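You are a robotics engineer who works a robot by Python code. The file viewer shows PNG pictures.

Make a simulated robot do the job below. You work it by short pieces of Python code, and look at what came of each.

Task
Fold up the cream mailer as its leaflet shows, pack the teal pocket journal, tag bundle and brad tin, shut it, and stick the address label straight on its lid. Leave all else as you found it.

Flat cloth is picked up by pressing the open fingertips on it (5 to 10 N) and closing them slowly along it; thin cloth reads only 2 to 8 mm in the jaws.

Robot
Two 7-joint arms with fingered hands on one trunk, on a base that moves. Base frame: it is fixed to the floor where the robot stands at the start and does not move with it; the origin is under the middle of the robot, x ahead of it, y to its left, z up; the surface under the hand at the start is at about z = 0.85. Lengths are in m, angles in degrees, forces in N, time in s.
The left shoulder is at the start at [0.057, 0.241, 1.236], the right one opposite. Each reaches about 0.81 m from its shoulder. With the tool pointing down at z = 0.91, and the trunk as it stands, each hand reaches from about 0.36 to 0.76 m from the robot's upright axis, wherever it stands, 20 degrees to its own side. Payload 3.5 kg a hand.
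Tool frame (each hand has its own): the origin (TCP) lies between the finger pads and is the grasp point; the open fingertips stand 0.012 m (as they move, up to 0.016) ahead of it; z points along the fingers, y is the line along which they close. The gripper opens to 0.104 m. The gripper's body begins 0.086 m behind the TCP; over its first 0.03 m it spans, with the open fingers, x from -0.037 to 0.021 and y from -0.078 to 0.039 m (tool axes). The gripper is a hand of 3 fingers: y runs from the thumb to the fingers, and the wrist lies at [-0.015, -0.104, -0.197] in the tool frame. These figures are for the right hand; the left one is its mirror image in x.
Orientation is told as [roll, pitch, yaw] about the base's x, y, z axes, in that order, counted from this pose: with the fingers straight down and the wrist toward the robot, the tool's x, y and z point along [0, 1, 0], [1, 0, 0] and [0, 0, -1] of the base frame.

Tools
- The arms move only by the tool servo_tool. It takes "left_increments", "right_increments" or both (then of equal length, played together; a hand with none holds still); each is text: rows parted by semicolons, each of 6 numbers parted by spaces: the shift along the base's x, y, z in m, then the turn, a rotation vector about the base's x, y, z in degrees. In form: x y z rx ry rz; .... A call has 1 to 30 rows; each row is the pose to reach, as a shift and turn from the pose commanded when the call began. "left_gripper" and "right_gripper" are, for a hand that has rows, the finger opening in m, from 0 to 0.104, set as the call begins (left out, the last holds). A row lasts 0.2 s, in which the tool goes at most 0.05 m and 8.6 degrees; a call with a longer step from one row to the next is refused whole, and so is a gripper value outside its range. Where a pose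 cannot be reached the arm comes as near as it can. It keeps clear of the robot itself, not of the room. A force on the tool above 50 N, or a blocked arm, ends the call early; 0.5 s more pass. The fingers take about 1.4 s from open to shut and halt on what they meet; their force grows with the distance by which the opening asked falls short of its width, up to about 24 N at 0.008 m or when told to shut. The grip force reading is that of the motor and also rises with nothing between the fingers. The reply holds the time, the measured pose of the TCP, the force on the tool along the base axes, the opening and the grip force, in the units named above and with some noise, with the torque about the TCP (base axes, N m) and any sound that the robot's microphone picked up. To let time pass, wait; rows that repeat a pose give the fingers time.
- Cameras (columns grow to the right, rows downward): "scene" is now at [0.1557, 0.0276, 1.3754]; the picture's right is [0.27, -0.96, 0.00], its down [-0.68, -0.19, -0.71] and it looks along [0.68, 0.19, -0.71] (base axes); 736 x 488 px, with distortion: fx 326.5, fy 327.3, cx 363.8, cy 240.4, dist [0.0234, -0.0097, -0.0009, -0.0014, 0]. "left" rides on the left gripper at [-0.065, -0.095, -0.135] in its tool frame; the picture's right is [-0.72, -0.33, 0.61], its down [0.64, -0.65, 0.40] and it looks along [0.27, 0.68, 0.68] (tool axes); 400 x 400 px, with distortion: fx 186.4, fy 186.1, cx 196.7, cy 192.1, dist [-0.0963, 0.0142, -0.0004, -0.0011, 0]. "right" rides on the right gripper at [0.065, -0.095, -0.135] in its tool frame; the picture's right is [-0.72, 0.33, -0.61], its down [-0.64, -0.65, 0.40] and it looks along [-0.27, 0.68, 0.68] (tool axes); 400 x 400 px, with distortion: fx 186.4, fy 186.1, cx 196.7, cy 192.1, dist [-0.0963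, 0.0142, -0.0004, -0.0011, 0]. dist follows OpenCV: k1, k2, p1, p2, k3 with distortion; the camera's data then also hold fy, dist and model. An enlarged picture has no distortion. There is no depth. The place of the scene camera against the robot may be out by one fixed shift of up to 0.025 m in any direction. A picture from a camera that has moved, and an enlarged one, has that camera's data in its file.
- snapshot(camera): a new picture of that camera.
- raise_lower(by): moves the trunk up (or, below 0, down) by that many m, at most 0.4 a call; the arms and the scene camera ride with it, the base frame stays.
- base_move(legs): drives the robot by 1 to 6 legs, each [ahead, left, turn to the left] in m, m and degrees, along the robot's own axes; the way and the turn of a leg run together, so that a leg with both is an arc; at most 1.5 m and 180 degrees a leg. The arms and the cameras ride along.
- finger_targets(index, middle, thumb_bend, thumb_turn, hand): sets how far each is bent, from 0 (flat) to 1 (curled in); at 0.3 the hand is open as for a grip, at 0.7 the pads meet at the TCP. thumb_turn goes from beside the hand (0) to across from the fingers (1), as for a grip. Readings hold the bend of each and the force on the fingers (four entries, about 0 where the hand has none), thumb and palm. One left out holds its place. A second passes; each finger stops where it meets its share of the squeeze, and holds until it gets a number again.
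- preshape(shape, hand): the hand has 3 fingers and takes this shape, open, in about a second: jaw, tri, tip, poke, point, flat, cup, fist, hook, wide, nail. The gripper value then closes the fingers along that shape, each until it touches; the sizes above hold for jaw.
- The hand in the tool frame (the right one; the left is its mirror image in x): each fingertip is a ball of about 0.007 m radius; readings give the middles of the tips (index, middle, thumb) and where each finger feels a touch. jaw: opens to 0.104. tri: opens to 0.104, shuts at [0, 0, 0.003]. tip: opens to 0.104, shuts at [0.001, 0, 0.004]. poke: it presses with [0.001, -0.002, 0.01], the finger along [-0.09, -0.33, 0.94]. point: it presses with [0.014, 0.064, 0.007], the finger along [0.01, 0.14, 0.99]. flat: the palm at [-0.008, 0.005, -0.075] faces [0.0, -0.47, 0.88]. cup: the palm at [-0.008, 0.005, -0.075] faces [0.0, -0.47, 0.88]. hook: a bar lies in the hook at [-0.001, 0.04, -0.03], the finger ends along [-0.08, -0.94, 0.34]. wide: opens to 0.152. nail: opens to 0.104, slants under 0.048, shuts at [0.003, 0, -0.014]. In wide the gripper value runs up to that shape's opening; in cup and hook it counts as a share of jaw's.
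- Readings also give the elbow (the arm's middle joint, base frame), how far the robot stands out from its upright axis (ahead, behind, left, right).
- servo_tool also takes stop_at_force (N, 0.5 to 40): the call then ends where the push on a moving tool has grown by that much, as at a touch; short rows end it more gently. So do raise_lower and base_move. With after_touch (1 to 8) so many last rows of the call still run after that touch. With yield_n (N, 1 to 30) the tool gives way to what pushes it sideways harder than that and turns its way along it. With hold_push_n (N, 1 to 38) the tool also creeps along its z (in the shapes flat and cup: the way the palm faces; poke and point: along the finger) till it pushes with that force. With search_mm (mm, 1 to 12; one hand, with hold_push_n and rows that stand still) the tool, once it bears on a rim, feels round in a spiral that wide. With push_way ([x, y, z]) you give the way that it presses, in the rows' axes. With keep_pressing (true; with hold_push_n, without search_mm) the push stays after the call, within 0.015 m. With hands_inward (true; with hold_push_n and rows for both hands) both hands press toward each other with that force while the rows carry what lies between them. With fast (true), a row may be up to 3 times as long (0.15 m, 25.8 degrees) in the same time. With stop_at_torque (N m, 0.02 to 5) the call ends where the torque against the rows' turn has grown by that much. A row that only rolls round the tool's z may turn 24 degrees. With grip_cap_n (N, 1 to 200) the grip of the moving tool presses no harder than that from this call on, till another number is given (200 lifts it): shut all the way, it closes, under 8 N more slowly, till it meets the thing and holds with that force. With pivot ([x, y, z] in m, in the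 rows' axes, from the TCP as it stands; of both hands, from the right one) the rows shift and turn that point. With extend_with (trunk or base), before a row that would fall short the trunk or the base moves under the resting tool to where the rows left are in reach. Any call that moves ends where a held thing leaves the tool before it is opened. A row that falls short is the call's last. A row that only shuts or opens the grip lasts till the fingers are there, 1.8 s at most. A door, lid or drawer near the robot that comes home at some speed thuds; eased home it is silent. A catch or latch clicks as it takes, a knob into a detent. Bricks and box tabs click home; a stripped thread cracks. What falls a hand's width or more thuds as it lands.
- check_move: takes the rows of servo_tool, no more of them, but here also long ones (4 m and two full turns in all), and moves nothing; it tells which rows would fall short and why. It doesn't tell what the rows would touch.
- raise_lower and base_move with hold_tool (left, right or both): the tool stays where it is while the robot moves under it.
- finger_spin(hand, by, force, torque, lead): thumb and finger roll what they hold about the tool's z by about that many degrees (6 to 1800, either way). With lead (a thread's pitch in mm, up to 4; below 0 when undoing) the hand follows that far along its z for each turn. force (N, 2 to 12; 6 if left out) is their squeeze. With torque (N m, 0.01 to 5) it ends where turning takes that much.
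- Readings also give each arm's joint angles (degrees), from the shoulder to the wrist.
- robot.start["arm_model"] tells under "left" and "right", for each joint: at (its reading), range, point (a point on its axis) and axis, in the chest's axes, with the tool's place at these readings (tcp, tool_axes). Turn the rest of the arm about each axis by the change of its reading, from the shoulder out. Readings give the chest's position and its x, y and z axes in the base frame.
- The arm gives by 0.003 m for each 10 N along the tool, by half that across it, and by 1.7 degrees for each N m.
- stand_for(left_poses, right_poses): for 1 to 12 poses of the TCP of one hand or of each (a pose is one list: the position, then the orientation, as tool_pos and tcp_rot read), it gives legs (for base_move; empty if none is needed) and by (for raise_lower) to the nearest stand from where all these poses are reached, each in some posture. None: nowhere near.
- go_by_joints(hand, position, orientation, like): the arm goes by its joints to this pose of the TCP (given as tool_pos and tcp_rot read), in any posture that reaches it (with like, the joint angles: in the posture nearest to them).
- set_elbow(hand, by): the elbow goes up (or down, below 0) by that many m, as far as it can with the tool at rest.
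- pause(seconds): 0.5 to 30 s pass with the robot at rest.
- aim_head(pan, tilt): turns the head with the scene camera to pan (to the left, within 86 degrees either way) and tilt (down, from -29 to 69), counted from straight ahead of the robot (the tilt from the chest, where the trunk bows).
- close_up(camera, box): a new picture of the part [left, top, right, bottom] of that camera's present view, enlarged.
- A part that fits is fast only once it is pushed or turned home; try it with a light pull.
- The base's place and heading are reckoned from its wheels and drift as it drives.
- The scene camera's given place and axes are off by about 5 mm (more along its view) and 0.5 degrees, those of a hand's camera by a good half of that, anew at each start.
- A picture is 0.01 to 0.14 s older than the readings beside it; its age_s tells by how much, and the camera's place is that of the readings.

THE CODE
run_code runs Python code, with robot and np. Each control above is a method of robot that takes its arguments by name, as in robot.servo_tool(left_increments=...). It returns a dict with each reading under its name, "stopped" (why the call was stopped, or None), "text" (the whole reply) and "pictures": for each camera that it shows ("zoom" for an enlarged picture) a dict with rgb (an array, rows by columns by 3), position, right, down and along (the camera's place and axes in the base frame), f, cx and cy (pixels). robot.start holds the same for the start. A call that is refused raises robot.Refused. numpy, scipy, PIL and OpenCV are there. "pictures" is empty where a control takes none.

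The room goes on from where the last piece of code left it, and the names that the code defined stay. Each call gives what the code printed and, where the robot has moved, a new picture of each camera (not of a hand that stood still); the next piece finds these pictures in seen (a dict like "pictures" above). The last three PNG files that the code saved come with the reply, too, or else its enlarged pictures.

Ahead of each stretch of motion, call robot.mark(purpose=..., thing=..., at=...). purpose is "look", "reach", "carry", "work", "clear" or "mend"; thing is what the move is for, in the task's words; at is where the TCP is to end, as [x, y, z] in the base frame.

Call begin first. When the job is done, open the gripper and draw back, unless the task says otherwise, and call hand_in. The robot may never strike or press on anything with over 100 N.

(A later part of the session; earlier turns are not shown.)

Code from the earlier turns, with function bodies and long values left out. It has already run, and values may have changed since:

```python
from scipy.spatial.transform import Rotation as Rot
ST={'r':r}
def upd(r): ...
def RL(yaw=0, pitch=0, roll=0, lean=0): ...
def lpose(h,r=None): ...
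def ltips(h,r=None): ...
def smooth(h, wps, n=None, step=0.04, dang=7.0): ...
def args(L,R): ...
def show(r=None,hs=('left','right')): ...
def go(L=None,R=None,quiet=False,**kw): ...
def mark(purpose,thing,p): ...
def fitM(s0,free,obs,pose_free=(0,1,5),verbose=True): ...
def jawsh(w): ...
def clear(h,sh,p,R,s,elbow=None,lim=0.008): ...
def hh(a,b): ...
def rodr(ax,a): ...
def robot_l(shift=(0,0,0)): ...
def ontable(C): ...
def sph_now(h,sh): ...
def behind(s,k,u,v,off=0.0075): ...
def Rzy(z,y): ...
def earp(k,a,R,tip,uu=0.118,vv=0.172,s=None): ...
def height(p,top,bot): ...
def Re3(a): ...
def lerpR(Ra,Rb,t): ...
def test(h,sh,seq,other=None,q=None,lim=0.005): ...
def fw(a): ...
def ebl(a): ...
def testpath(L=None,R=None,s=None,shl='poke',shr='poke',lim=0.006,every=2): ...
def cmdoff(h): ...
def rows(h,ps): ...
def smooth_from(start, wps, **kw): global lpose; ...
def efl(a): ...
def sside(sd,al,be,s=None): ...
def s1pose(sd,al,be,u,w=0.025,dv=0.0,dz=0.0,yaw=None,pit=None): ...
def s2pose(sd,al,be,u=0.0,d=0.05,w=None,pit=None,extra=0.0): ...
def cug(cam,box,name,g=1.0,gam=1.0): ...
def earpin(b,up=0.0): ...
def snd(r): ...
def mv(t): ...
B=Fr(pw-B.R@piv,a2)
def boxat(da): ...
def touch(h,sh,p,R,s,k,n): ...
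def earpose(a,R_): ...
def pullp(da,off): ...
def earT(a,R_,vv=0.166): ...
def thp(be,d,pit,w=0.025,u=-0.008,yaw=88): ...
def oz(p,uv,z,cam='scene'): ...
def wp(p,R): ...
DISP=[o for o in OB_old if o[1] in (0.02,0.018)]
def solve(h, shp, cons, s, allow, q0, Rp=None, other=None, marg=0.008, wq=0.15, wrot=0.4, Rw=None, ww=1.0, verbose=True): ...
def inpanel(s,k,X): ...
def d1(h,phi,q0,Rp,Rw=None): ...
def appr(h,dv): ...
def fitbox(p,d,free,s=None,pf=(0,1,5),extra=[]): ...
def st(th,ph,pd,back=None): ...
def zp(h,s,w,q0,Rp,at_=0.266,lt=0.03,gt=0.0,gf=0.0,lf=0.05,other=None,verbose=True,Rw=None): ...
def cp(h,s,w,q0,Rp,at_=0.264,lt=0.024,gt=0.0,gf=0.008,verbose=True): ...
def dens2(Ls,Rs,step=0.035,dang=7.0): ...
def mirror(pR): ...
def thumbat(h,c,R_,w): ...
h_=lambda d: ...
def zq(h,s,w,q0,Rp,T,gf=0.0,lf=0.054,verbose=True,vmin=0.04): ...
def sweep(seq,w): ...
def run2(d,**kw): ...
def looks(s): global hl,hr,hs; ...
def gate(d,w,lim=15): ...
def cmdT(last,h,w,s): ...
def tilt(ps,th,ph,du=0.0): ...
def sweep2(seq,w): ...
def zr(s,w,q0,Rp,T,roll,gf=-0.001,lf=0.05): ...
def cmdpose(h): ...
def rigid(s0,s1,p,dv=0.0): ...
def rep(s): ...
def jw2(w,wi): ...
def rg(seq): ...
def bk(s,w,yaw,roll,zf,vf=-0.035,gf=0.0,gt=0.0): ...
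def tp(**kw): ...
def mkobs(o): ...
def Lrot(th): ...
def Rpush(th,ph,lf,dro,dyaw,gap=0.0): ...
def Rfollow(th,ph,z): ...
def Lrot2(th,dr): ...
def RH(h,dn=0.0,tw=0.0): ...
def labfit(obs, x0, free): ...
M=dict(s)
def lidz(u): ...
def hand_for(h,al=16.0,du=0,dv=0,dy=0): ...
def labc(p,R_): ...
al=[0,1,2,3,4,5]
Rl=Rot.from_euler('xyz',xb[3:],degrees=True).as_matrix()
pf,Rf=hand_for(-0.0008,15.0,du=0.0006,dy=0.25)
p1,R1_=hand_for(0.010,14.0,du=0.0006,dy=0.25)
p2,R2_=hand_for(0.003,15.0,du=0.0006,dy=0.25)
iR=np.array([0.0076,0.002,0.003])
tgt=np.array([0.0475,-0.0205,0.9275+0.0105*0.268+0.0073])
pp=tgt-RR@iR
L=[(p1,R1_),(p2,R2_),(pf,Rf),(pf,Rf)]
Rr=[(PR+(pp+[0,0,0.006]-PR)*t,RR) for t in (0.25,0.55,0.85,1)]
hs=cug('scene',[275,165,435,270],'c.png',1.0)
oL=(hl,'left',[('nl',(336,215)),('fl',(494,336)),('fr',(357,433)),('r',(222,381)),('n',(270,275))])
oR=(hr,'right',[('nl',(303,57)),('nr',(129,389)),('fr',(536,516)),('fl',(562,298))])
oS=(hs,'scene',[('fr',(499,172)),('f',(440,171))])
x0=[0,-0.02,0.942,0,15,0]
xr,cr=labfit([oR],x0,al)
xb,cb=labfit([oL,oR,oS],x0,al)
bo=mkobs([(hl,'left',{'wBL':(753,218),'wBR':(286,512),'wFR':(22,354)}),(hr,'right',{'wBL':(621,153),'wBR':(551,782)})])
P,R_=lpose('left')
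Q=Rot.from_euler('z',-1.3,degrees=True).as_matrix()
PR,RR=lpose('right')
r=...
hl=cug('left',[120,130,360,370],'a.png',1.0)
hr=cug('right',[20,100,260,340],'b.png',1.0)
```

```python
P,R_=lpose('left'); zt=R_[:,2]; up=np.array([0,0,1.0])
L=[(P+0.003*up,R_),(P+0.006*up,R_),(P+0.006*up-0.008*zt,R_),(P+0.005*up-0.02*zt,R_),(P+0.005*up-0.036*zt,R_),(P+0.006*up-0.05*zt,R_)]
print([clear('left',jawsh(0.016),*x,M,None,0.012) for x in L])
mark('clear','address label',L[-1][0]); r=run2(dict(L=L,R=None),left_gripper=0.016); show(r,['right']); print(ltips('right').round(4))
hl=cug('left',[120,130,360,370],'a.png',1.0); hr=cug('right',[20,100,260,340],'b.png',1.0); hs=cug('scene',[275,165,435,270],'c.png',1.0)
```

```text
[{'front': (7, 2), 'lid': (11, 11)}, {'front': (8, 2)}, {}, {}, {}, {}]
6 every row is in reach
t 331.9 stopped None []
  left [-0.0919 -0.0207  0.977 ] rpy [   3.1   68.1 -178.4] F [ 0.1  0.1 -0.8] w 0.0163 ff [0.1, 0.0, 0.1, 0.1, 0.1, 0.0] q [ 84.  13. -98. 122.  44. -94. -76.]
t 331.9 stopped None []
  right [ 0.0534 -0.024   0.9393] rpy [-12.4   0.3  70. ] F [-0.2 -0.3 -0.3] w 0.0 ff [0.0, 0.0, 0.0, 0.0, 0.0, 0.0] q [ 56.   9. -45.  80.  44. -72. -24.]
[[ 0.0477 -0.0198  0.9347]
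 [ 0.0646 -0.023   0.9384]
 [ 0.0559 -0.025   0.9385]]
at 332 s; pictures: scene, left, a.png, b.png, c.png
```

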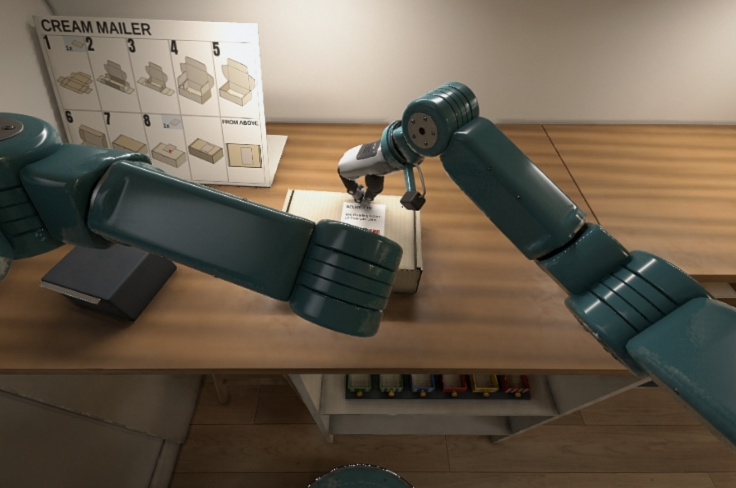

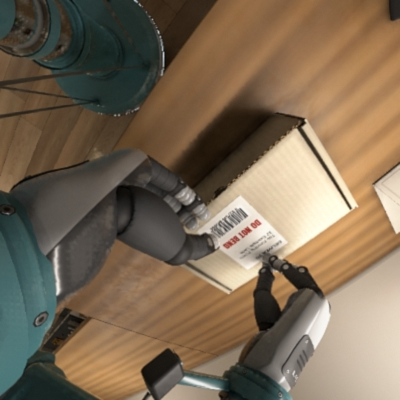

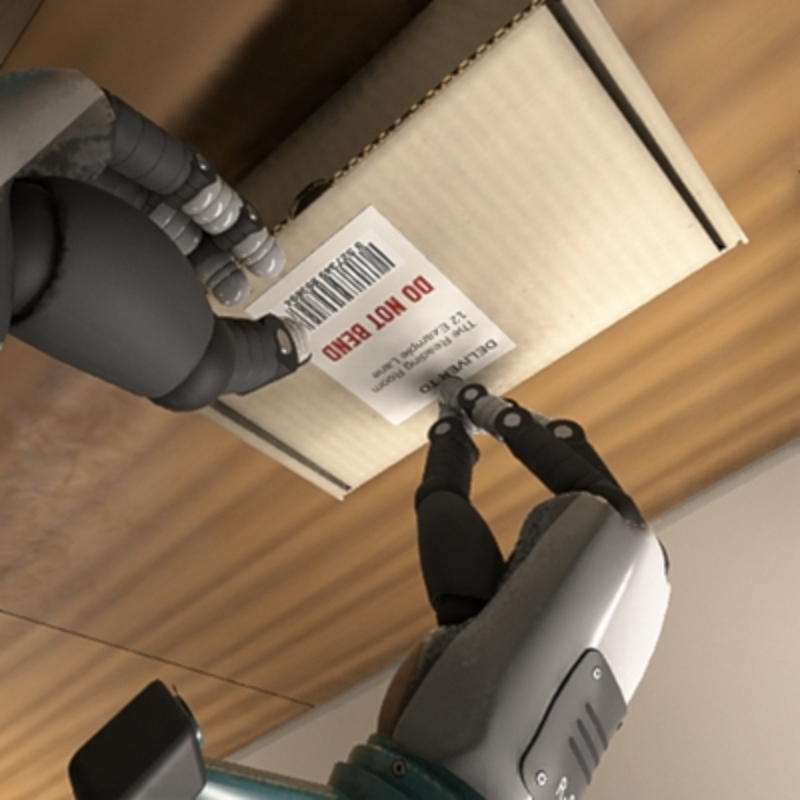

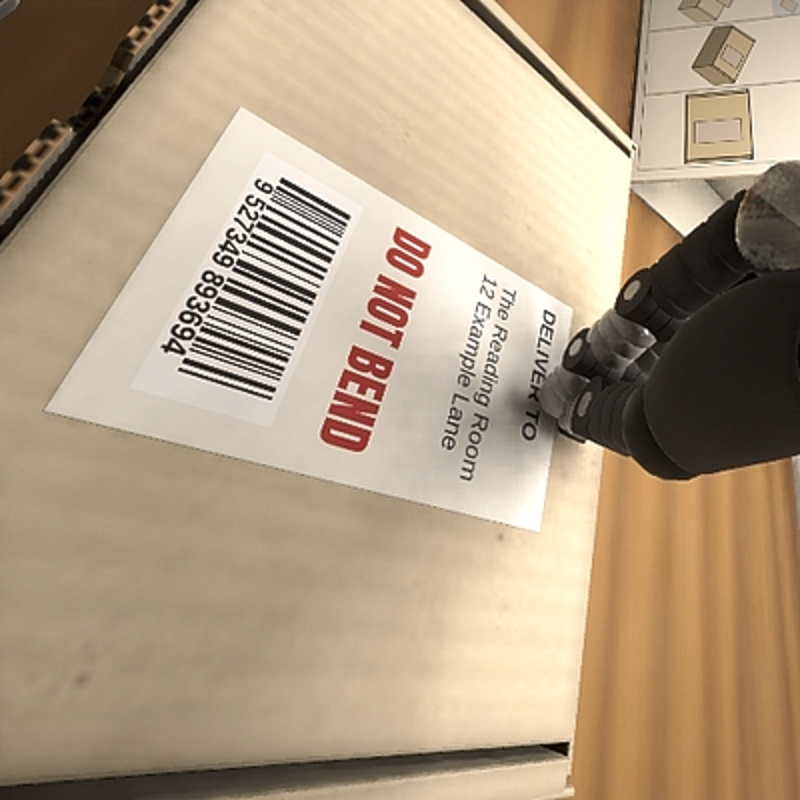

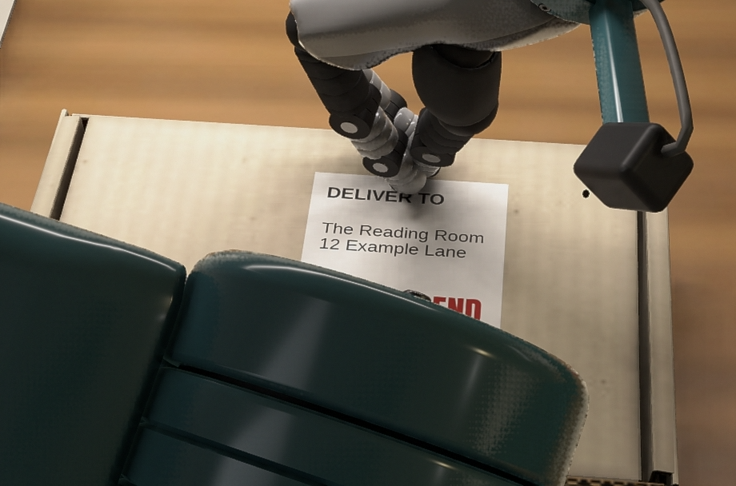

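```python
oL=(hl,'left',[('nl',(371,205)),('fl',(516,347)),('fr',(396,426)),('nr',(243,311))])
oR=(hr,'right',[('nl',(241,107)),('nr',(44,411)),('fr',(539,532)),('fl',(573,309))])
oS=(hs,'scene',[('fl',(315,172)),('fr',(508,184)),('r',(501,326)),('l',(301,260))])
x0=[0,-0.02,0.925,0,-2.8,0]
for o in (oL,oR,oS): labfit([o],x0,[0,1,5])
xb,cb=labfit([oL,oR,oS],x0,al)
bo=mkobs([(hl,'left',{'wBL':(748,241),'wBR':(341,500)}),(hr,'right',{'wBL':(637,145),'wBR':(574,797)}),(hs,'scene',{'wBL':(62,109)})])
for o in bo[:2]: fitM(M,[],[o],pose_free=(0,1,5))
print(ST['r']['text'])
```

```text
[-0.0027 -0.0211  0.925   0.     -2.8    -0.0173] [-0.8 -1.4  1.7  1.   0.3  2.5 -0.9 -0.6]
[-0.0008 -0.0192  0.925   0.     -2.8    -0.607 ] [-1.   1.4  0.  -0.9  0.4 -0.3  0.4  0.5]
[-0.0049 -0.0222  0.925   0.     -2.8    -0.0906] [-0.8 -0.3  0.7  0.2 -0.2 -0.2]
[-0.0009 -0.021   0.925  -0.7488  0.3179 -0.6709] [ 2.5  1.1  0.5 -0.1 -0.   1.2  1.   2.2 -0.9  1.1 -2.4  2.2 -3.3  2.9 -3.6  3.8 -0.9 -1.9 -1.2 -1.9  3.7 -2.8]
pose [-0.0005  0.0015  0.855   0.      0.      0.0913] {} res [ 1. -0. -1.  2.]
pose [0.0031 0.0004 0.855  0.     0.     0.34  ] {} res [-2.  2. -0. -0.]
t: 331.9
left_tool_pos: [0.5667, 0.0588, 0.977]
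left_tcp_rot: [3.1, 68.1, -159.5]
left_wrist_force: [0.1, 0.1, -0.8]
left_ft_torque: [-0.01, -0.01, -0.01]
left_width: 0.0163
left_grasp_force: 0.1
left_shape: wide
left_bend: [0.64, 0.64, 0.63, 1.0]
left_finger forces: [0.1, 0.0, 0.1, 0.1, 0.1, 0.0]
left_fingertips: [[-0.0059, 0.0154, 0.0033], [0.0106, 0.0152, 0.0045], [0.0004, -0.0157, 0.0034]]
left_joint angles: [83.6, 12.9, -97.9, 121.7, 43.7, -94.1, -76.0]
left_elbow: [0.389, 0.2778, 1.1671]
right_tool_pos: [0.7052, 0.1027, 0.9393]
right_tcp_rot: [-12.4, 0.3, 88.9]
right_wrist_force: [-0.1, -0.3, -0.3]
right_still pressing with: 3
right_ft_torque: [-0.02, -0.02, -0.01]
right_width: 0.0
right_grasp_force: 24.1
right_shape: jaw
right_bend: [0.71, 0.71, 0.7, 1.0]
right_finger forces: [0.0, 0.0, 0.0, 0.0, 0.0, 0.0]
right_fingertips: [[0.0076, 0.002, 0.003], [-0.0098, 0.0047, 0.0031], [-0.0025, -0.0001, 0.0014]]
right_joint angles: [55.7, 9.0, -45.1, 80.5, 43.6, -72.4, -24.0]
right_elbow: [0.5604, -0.2456, 1.0582]
left joints allow a turn about the tool's z of: [80.0, -140.0]
trunk travel left (down, up): [-0.332, 0.422]
robot x, y, heading: [0.1792, -0.1195, 23.5]
stands out: [0.602, 0.24, 0.344, 0.34]
chest position: [0.2137, -0.1028, 1.2364]
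chest axes: [[0.9121, 0.3968, -0.1032], [-0.3989, 0.917, 0.0], [0.0946, 0.0411, 0.9947]]
head pan, tilt: [0.0, 51.9]
at 332 s; pictures: none, as the robot has not moved
```

```python
P0,Ra=lpose('left'); Lend=np.array([-0.09,0.235,1.02])
L=smooth('left',[([-0.085,0.06,1.012],RH(-8,12)),(Lend,RH(-30,0))],step=0.045,dang=7)
fl=tp(L=L[1:],s=M,shl=jawsh(0.07),shr=jawsh(0.0),every=1,lim=0.008); print(clear('left',jawsh(0.03),*L[0],M,None,0.02))
if not fl:
    mark('clear','address label',Lend); r=run2(dict(L=L,R=None),left_gripper=0.07); show(r,['right'])
    hs=cug('scene',[255,165,440,300],'c.png',1.0)
```

```text
2 {'ik': (3, 0)}
rows 6 flags 1
{}
at 332 s; pictures: none, as the robot has not moved
```

```python
Lend=np.array([-0.07,0.235,1.01])
L=smooth('left',[([-0.075,0.04,1.003],RH(-8,12)),([-0.05,0.14,1.005],RH(-20,0)),(Lend,RH(-30,0))],step=0.045,dang=7)
fl=tp(L=L[1:],s=M,shl=jawsh(0.07),shr=jawsh(0.0),every=1,lim=0.006); print(clear('left',jawsh(0.03),*L[0],M,None,0.02))
if not fl:
    mark('clear','address label',Lend); r=run2(dict(L=L,R=None),left_gripper=0.07); show(r,['right'])
    hs=cug('scene',[255,165,440,300],'c.png',1.0)
```

```text
rows 7 flags 0
{}
8 every row is in reach
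t 333.9 stopped None []
  left [-0.0721  0.2353  1.0092] rpy [  45.9   89.5 -164.1] F [-0.3 -0.1 -0.2] w 0.0709 ff [0.0, 0.0, 0.0, 0.2, 0.1, 0.0] q [ 100.   84. -122.  131.   35.  -21. -136.]
t 333.9 stopped None []
  right [ 0.0534 -0.024   0.9388] rpy [-12.4   0.2  70. ] F [0.  0.1 3.6] w 0.0 ff [0.0, 0.1, 0.1, 0.0, 0.1, 0.1] q [ 56.   9. -45.  80.  44. -72. -24.]
at 334 s; pictures: scene, left, c.png
```

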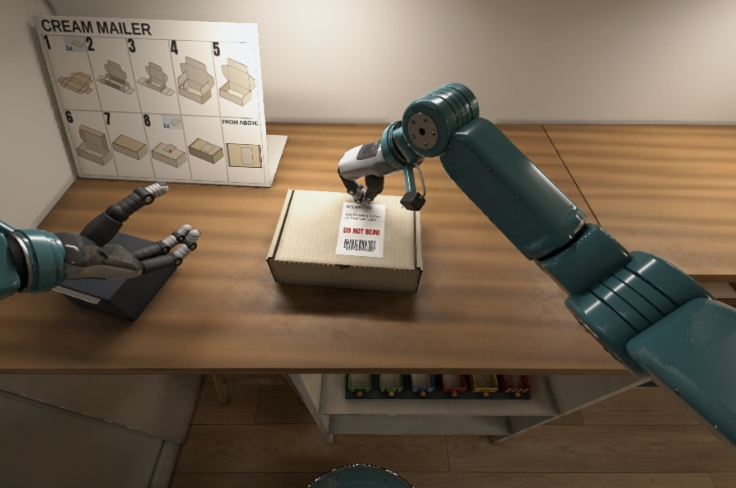

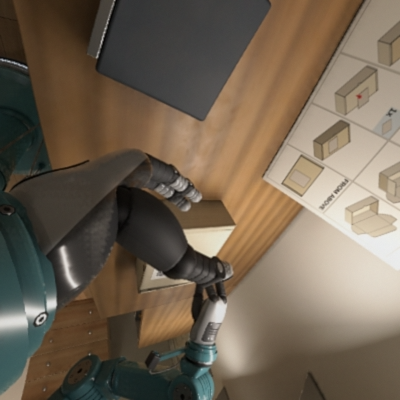

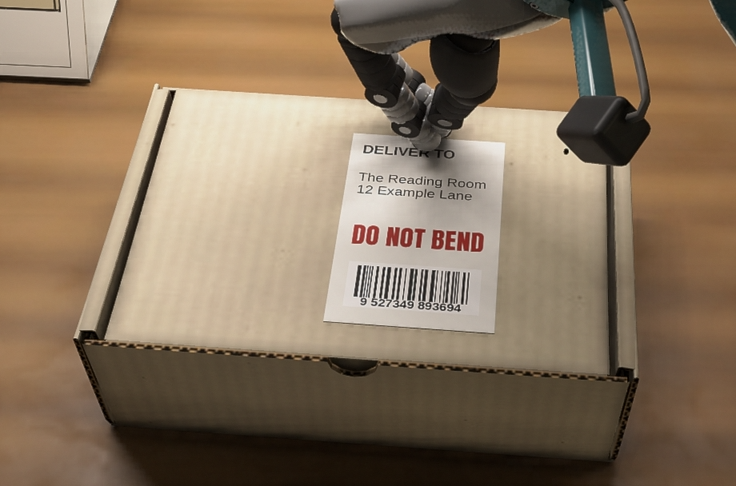

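```python
hs2=cug('scene',[315,230,405,290],'a.png',1.2); hr=cug('right',[20,100,260,340],'b.png',1.0); hl=cug('left',[125,230,205,310],'c.png',1.0)
oR=(hr,'right',[('nl',(241,107)),('nr',(44,411)),('fr',(539,532)),('fl',(573,309))])
oS=(hs,'scene',[('fl',(353,133)),('fr',(505,142)),('nr',(494,333)),('nl',(323,320))])
labfit([oR],x0,al); labfit([oS],x0,al); labfit([oR,oS],x0,al);
```

```text
[-0.0006 -0.02    0.9238  0.5578 -1.848  -0.3427] [-0.3 -0.2  0.2 -0.  -0.1 -0.1  0.2  0.5]
[-0.0018 -0.0219  0.9238 -0.18   -0.7816 -0.2592] [ 0.3 -0.4 -0.3  0.3  0.2 -0.4 -0.2  0.4]
[-0.0007 -0.0209  0.9234 -0.1659 -1.0056 -0.3455] [-1.4  0.9 -1.6  2.  -1.2  1.5 -1.6  2.1 -1.2 -1.8 -2.  -0.9 -2.3 -1.6 -2.2 -1. ]
at 334 s; pictures: a.png, b.png, c.png
```

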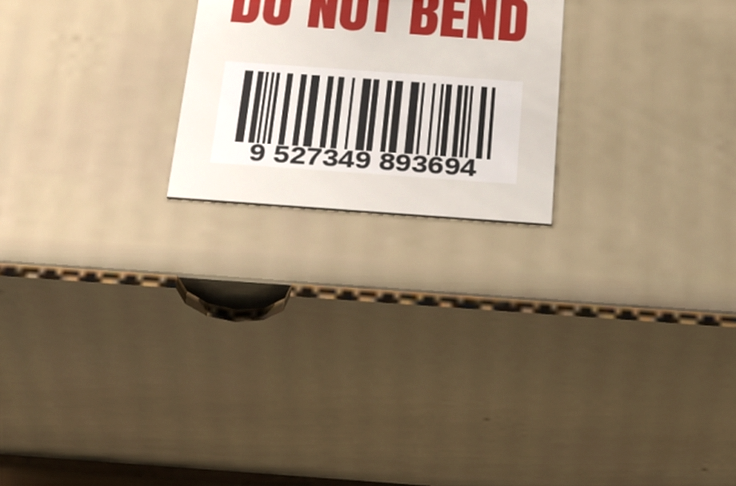

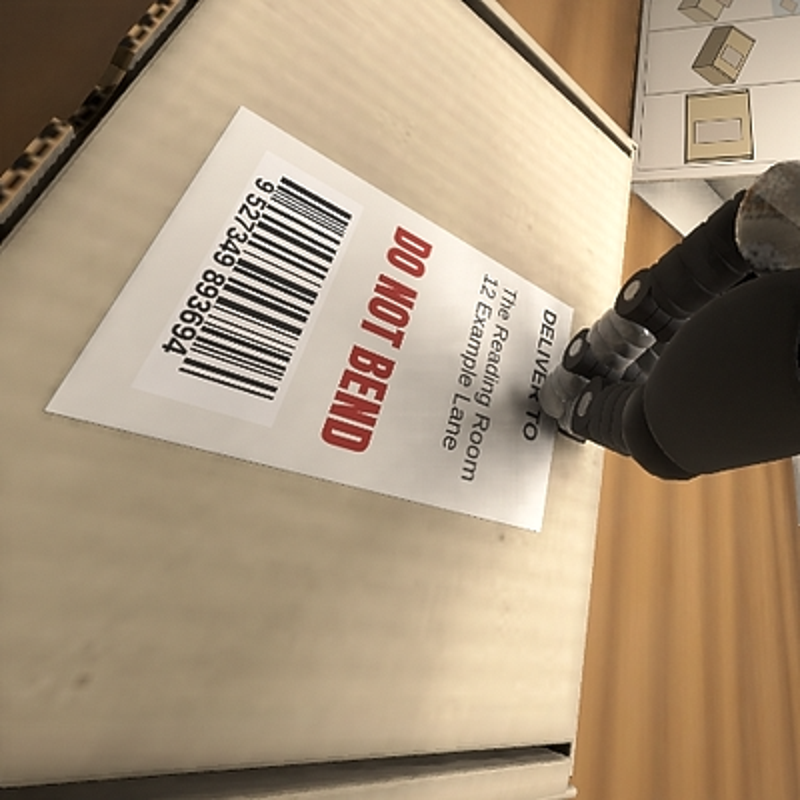

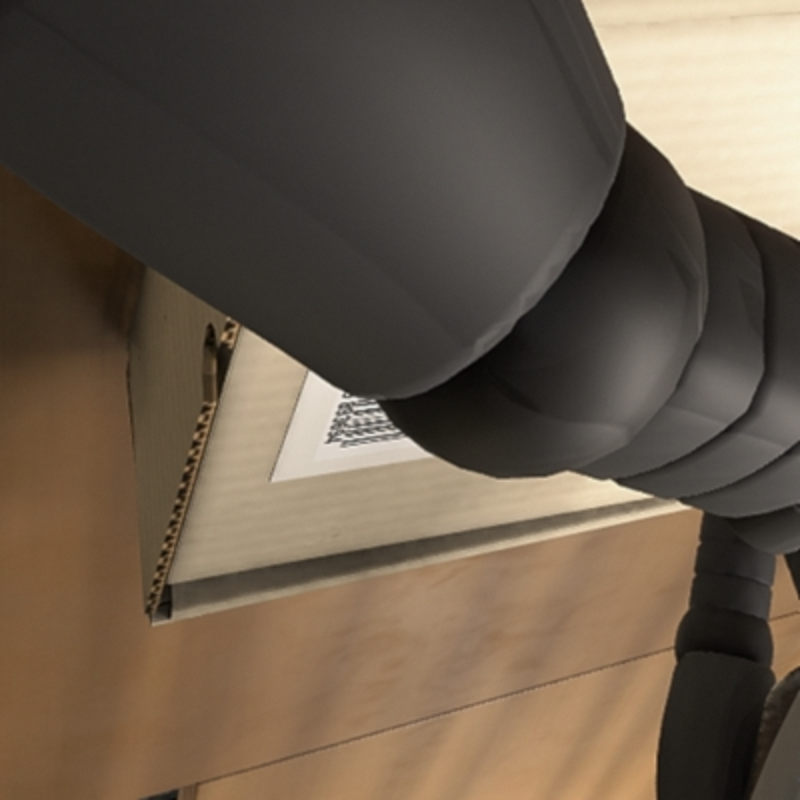

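```python
def rub(pts,Rr,F=7,step=0.016,pre=0):
    # pts: (u,v) of the TCP; the rows follow the lid's slope, the push is held by the robot
    P,R_=lpose('right'); out=['0 0 0 0 0 0']*pre; cur=P[:2]; path=[]
    for q in pts:
        q=np.array(q,float); n=max(1,int(np.ceil(np.linalg.norm(q-cur)/step))); path+=[cur+(q-cur)*i/n for i in range(1,n+1)]; cur=q
    rv=Rot.from_matrix(B.R@Rr@R_.T@B.R.T).as_rotvec(degrees=True); k=max(1,int(np.ceil(np.linalg.norm(rv)/5)))
    for i,q in enumerate(path):
        dd=B.R@np.array([q[0]-P[0],q[1]-P[1],0.035*(q[0]-P[0])]); out.append(' '.join('%.5f'%x for x in dd)+' '+' '.join('%.2f'%x for x in rv*min(1,(i+1)/k)))
    mark('work','address label',[*path[-1],P[2]+0.035*(path[-1][0]-P[0])])
    r=upd(robot.servo_tool(right_increments='; '.join(out),hold_push_n=F,push_way=[0,0,-1],keep_pressing=True)); show(r,['right']); print(len(out),ltips('right').round(4).tolist()); return r
Rrub=RL(70,0,-4)
r=rub([(0.028,-0.023)],Rrub,7,0.009,pre=3)
hs3=cug('scene',[255,165,440,300],'a.png',1.0); hr=cug('right',[20,100,260,340],'b.png',1.0)
```

```text
t 335.6 stopped None []
  right [ 0.0275 -0.0229  0.9367] rpy [-3.9 -0.3 69.8] F [ 1.6 -0.   6. ] w 0.0 ff [0.0, 0.0, 0.0, 0.0, 0.0, 0.0] q [ 54.   9. -43.  81.  50. -76. -23.]
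6 [[0.0218, -0.0201, 0.933], [0.0385, -0.022, 0.9343], [0.0299, -0.0239, 0.9355]]
at 336 s; pictures: scene, right, left, a.png, b.png
```

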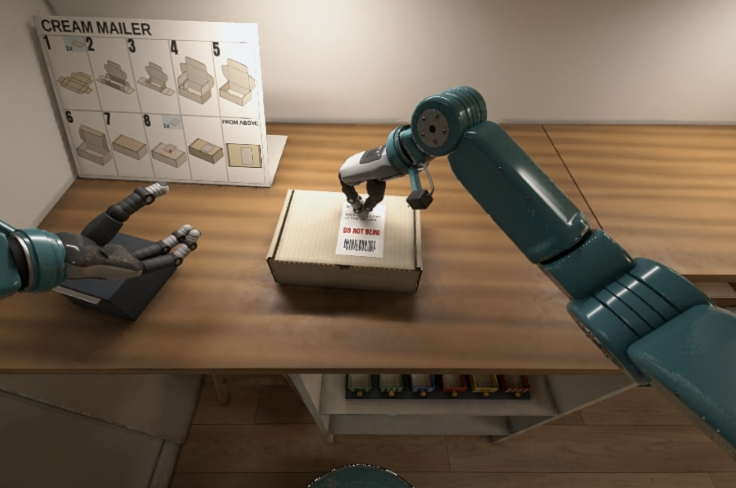

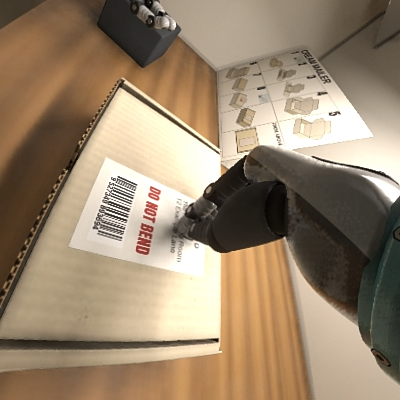

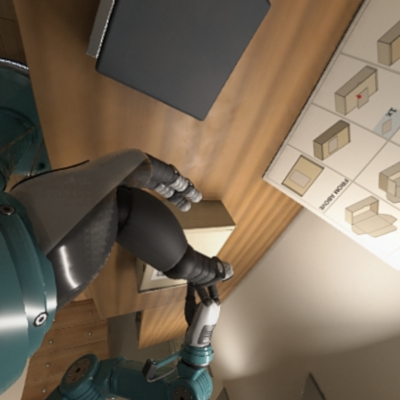

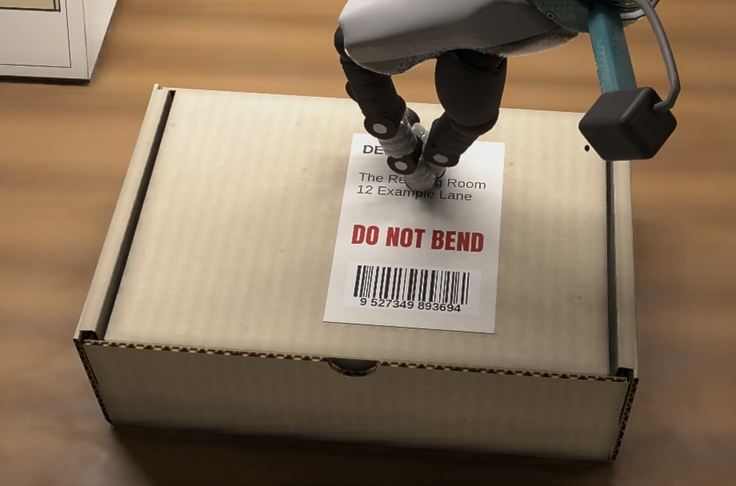

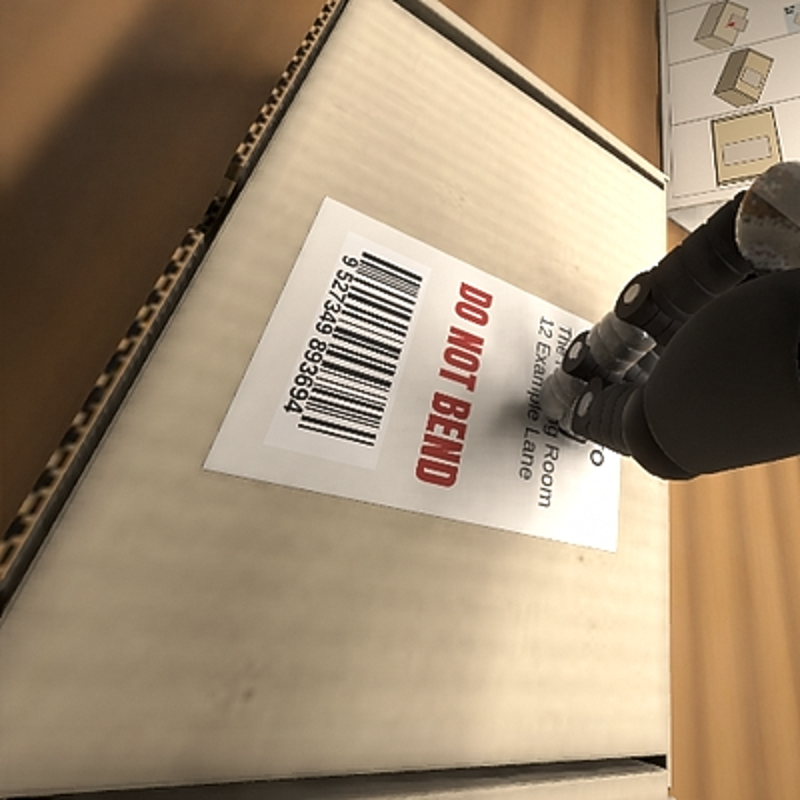

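```python
r=rub([(-0.042,-0.0225),(-0.042,0.003),(0.040,0.003),(0.040,-0.049),(-0.042,-0.049)],Rrub,8,0.014)
print([l for l in r['text'].split('\n') if 'sound' in l or 'heard' in l])
hs3=cug('scene',[255,165,440,300],'a.png',1.0)
```

```text
t 340.7 stopped None []
  right [-0.0422 -0.0481  0.9332] rpy [-3.8 -0.2 70.1] F [2.6 0.7 7.3] w 0.0 ff [0.0, 0.0, 0.1, 0.0, 0.1, 0.0] q [ 45.  17. -43. 103.  48. -81. -14.]
23 [[-0.0471, -0.0457, 0.9301], [-0.0312, -0.0471, 0.9308], [-0.039, -0.0486, 0.9328]]
[]
at 341 s; pictures: scene, right, a.png
```

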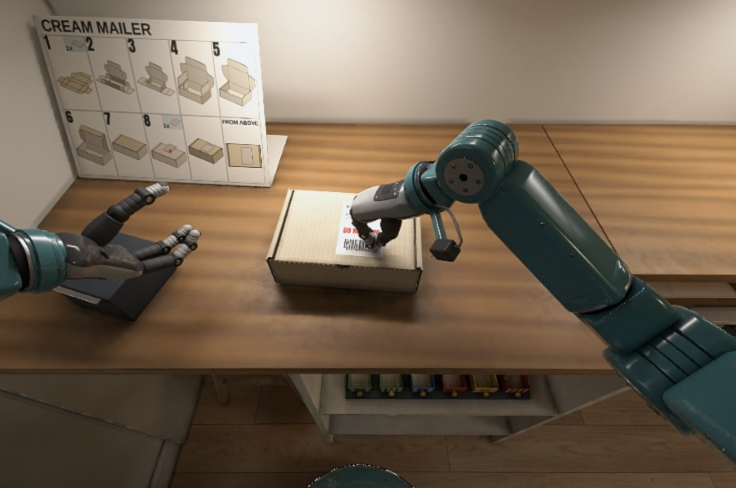

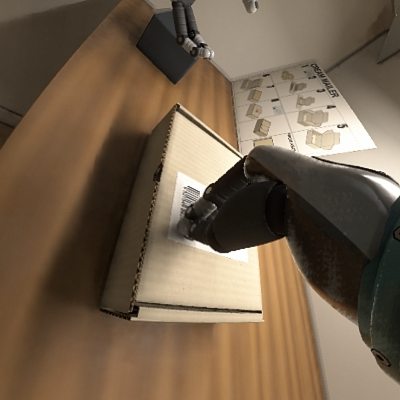

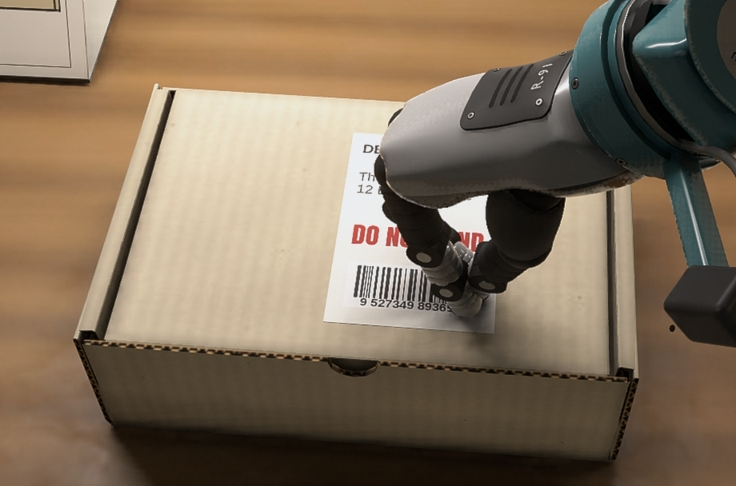

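```python
P0,Ra=lpose('right'); Rend=np.array([-0.04,-0.23,1.02])
Rr=smooth('right',[(P0+[0,-0.003,0.04],Ra),(Rend,RL(62,4,-18))],step=0.042,dang=7)
fl=tp(R=Rr,s=M,shl=jawsh(0.07),shr=jawsh(0.07),every=1,lim=0.008)
if not fl:
    mark('clear','address label',Rend); ST['raw']=True; r=run2(dict(L=None,R=Rr),right_gripper=0.07); ST['raw']=False
    hs=cug('scene',[255,170,440,300],'a.png',1.0); hr=cug('right',[60,0,240,200],'b.png',1.1); hl=cug('left',[110,170,260,320],'c.png',1.1)
```

```text
rows 7 flags 0
Traceback (most recent call last):
  File "code260", line 5, in <module>
    mark('clear','address label',Rend); ST['raw']=True; r=run2(dict(L=None,R=Rr),right_gripper=0.07); ST['raw']=False
                                                          ~~~~^^^^^^^^^^^^^^^^^^^^^^^^^^^^^^^^^^^^^^
  File "code185", line 16, in run2
    t=robot.check_move(**args(d['L'],d['R']))['text']; print(len(d['L']),t.split('\n')[0][:300])
                                                             ~~~^^^^^^^^
TypeError: object of type 'NoneType' has no len()
at 341 s; pictures: scene
```

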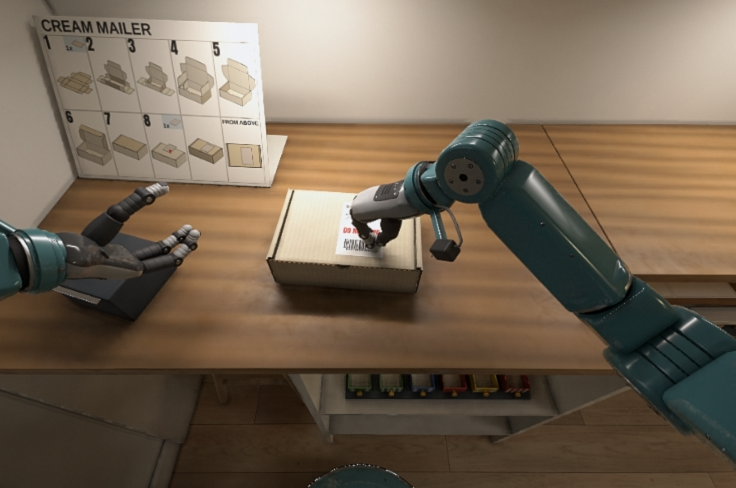

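```python
t=robot.check_move(**args(None,Rr))['text']; print(t[:60])
if t.startswith('every row'):
    mark('clear','address label',Rend); r=go(R=Rr,right_gripper=0.07)
    hs=cug('scene',[255,170,440,300],'a.png',1.0); hr=cug('right',[60,0,240,200],'b.png',1.1); hl=cug('left',[110,170,260,320],'c.png',1.1)
ST['raw']=False
```

```text
every row is in reach
right fingertips at the last pose, as 
t 342.5 stopped None []
  right [-0.0414 -0.2311  1.0182] rpy [-17.9   4.4  62.2] F [ 0.3 -0.9 -0.1] w 0.0703 ff [0.0, 0.0, 0.0, 0.0, 0.0, 0.1] q [ 43.  43. -28. 126.  55. -90. -13.]
at 343 s; pictures: scene, right, a.png, b.png, c.png
```

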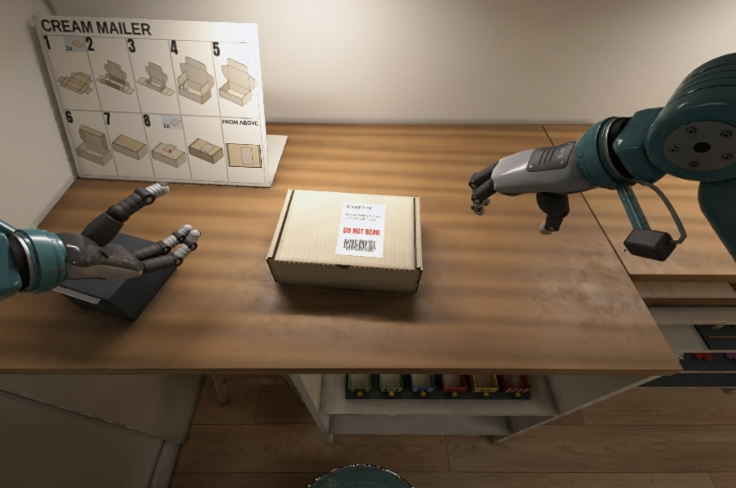

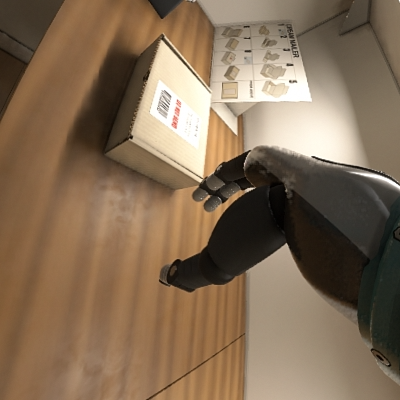

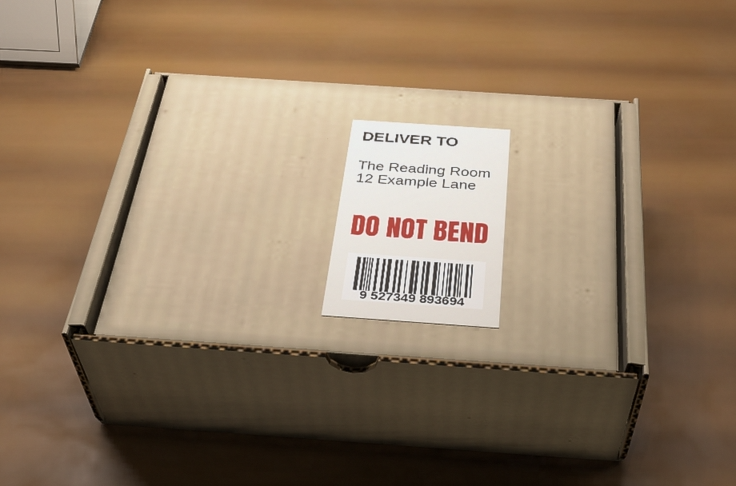

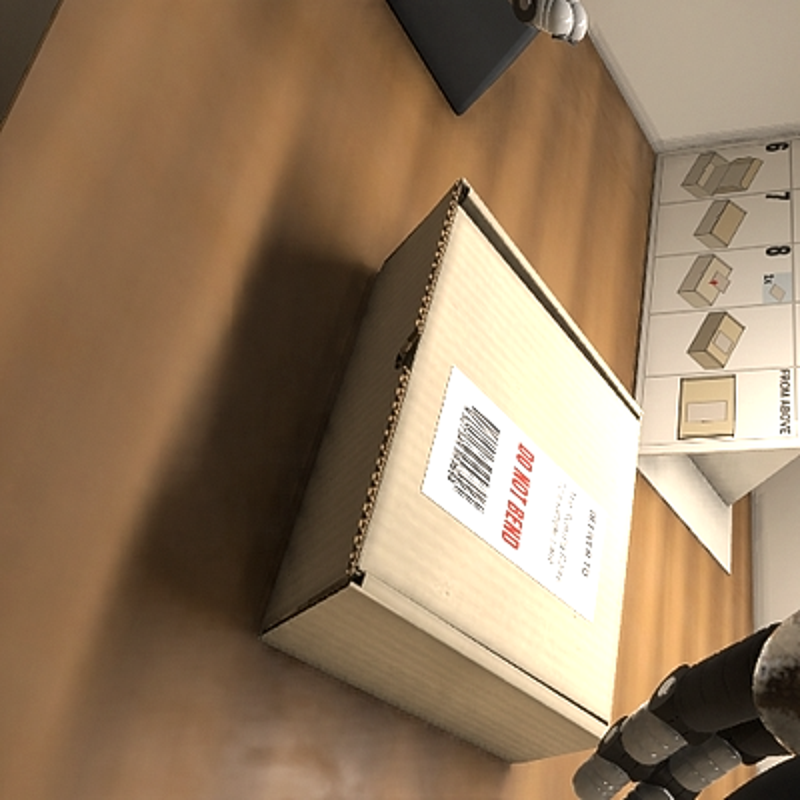

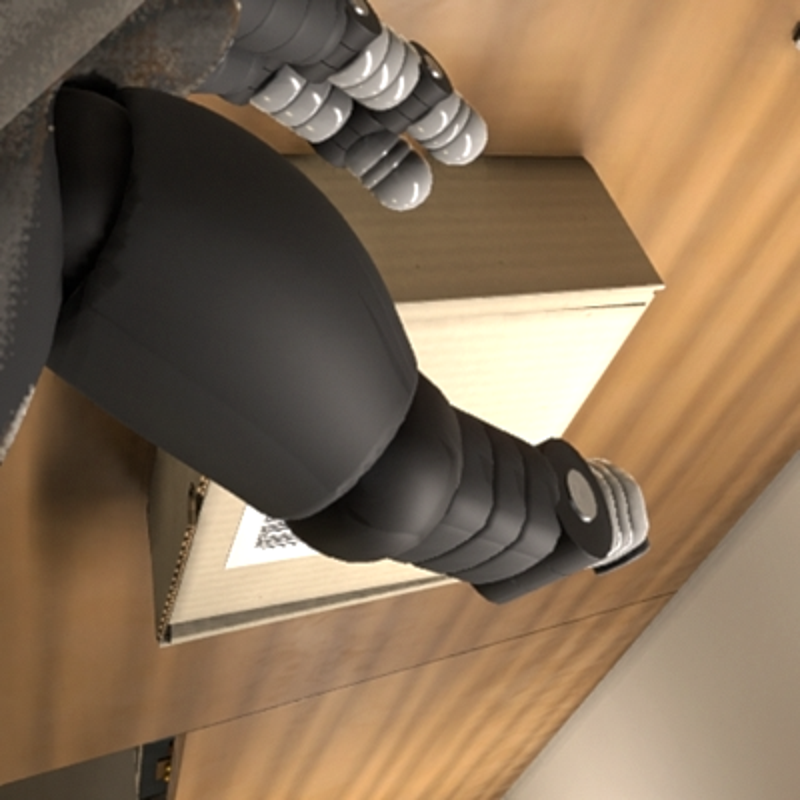

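```python
bo=mkobs([(hs,'scene',{'wBR':(638,98),'wBL':(147,69),'wFL':(63,333),'wFR':(649,375),'gFL':(100,422),'gFR':(623,460),'lTL':(95,334),'lTR':(618,370)})])
sF=fitM(M,['lid'],bo,pose_free=(0,1,5)); print('lid from upright',sF['lid']+sF['back']-90)
x,c=labfit([(hs,'scene',[('fl',(353,120)),('fr',(511,129)),('nr',(499,327)),('nl',(321,314))])],[0,-0.02,0.9238,0,-1.5,0],[0,1,5])
print('label against box: du,dv,yaw',(x[:2]-sF['pose'][:2]).round(4),round(x[5]-sF['pose'][5],2))
print(hh(sph_now('left',jawsh(0.07)),(B.l(np.array([o[0] for o in DISP[:16]])),np.array([o[1] for o in DISP[:16]]))),ST['r']['left_wrist_force'],ST['r']['right_wrist_force'])
```

```text
pose [-0.0006 -0.0002  0.855   0.      0.     -0.0061] {'lid': 94.3} res [-0.  1. -0. -0.  1.  0. -0. -1. -1.  1.  1.  1.  5. -1. -1. -0.]
lid from upright 93.33377478631036
[-0.0018 -0.0221  0.9238  0.     -1.5    -0.344 ] [ 0.2 -2.  -0.5 -0.4 -0.   1.   0.3  0.9]
label against box: du,dv,yaw [-0.0012 -0.0219] -0.34
(59, (2, 8)) [-0.3, -0.3, 0.0] [0.6, -0.7, -0.1]
at 343 s; pictures: none, as the robot has not moved
```

Request:
hand_in()

```text
Handed in.
```

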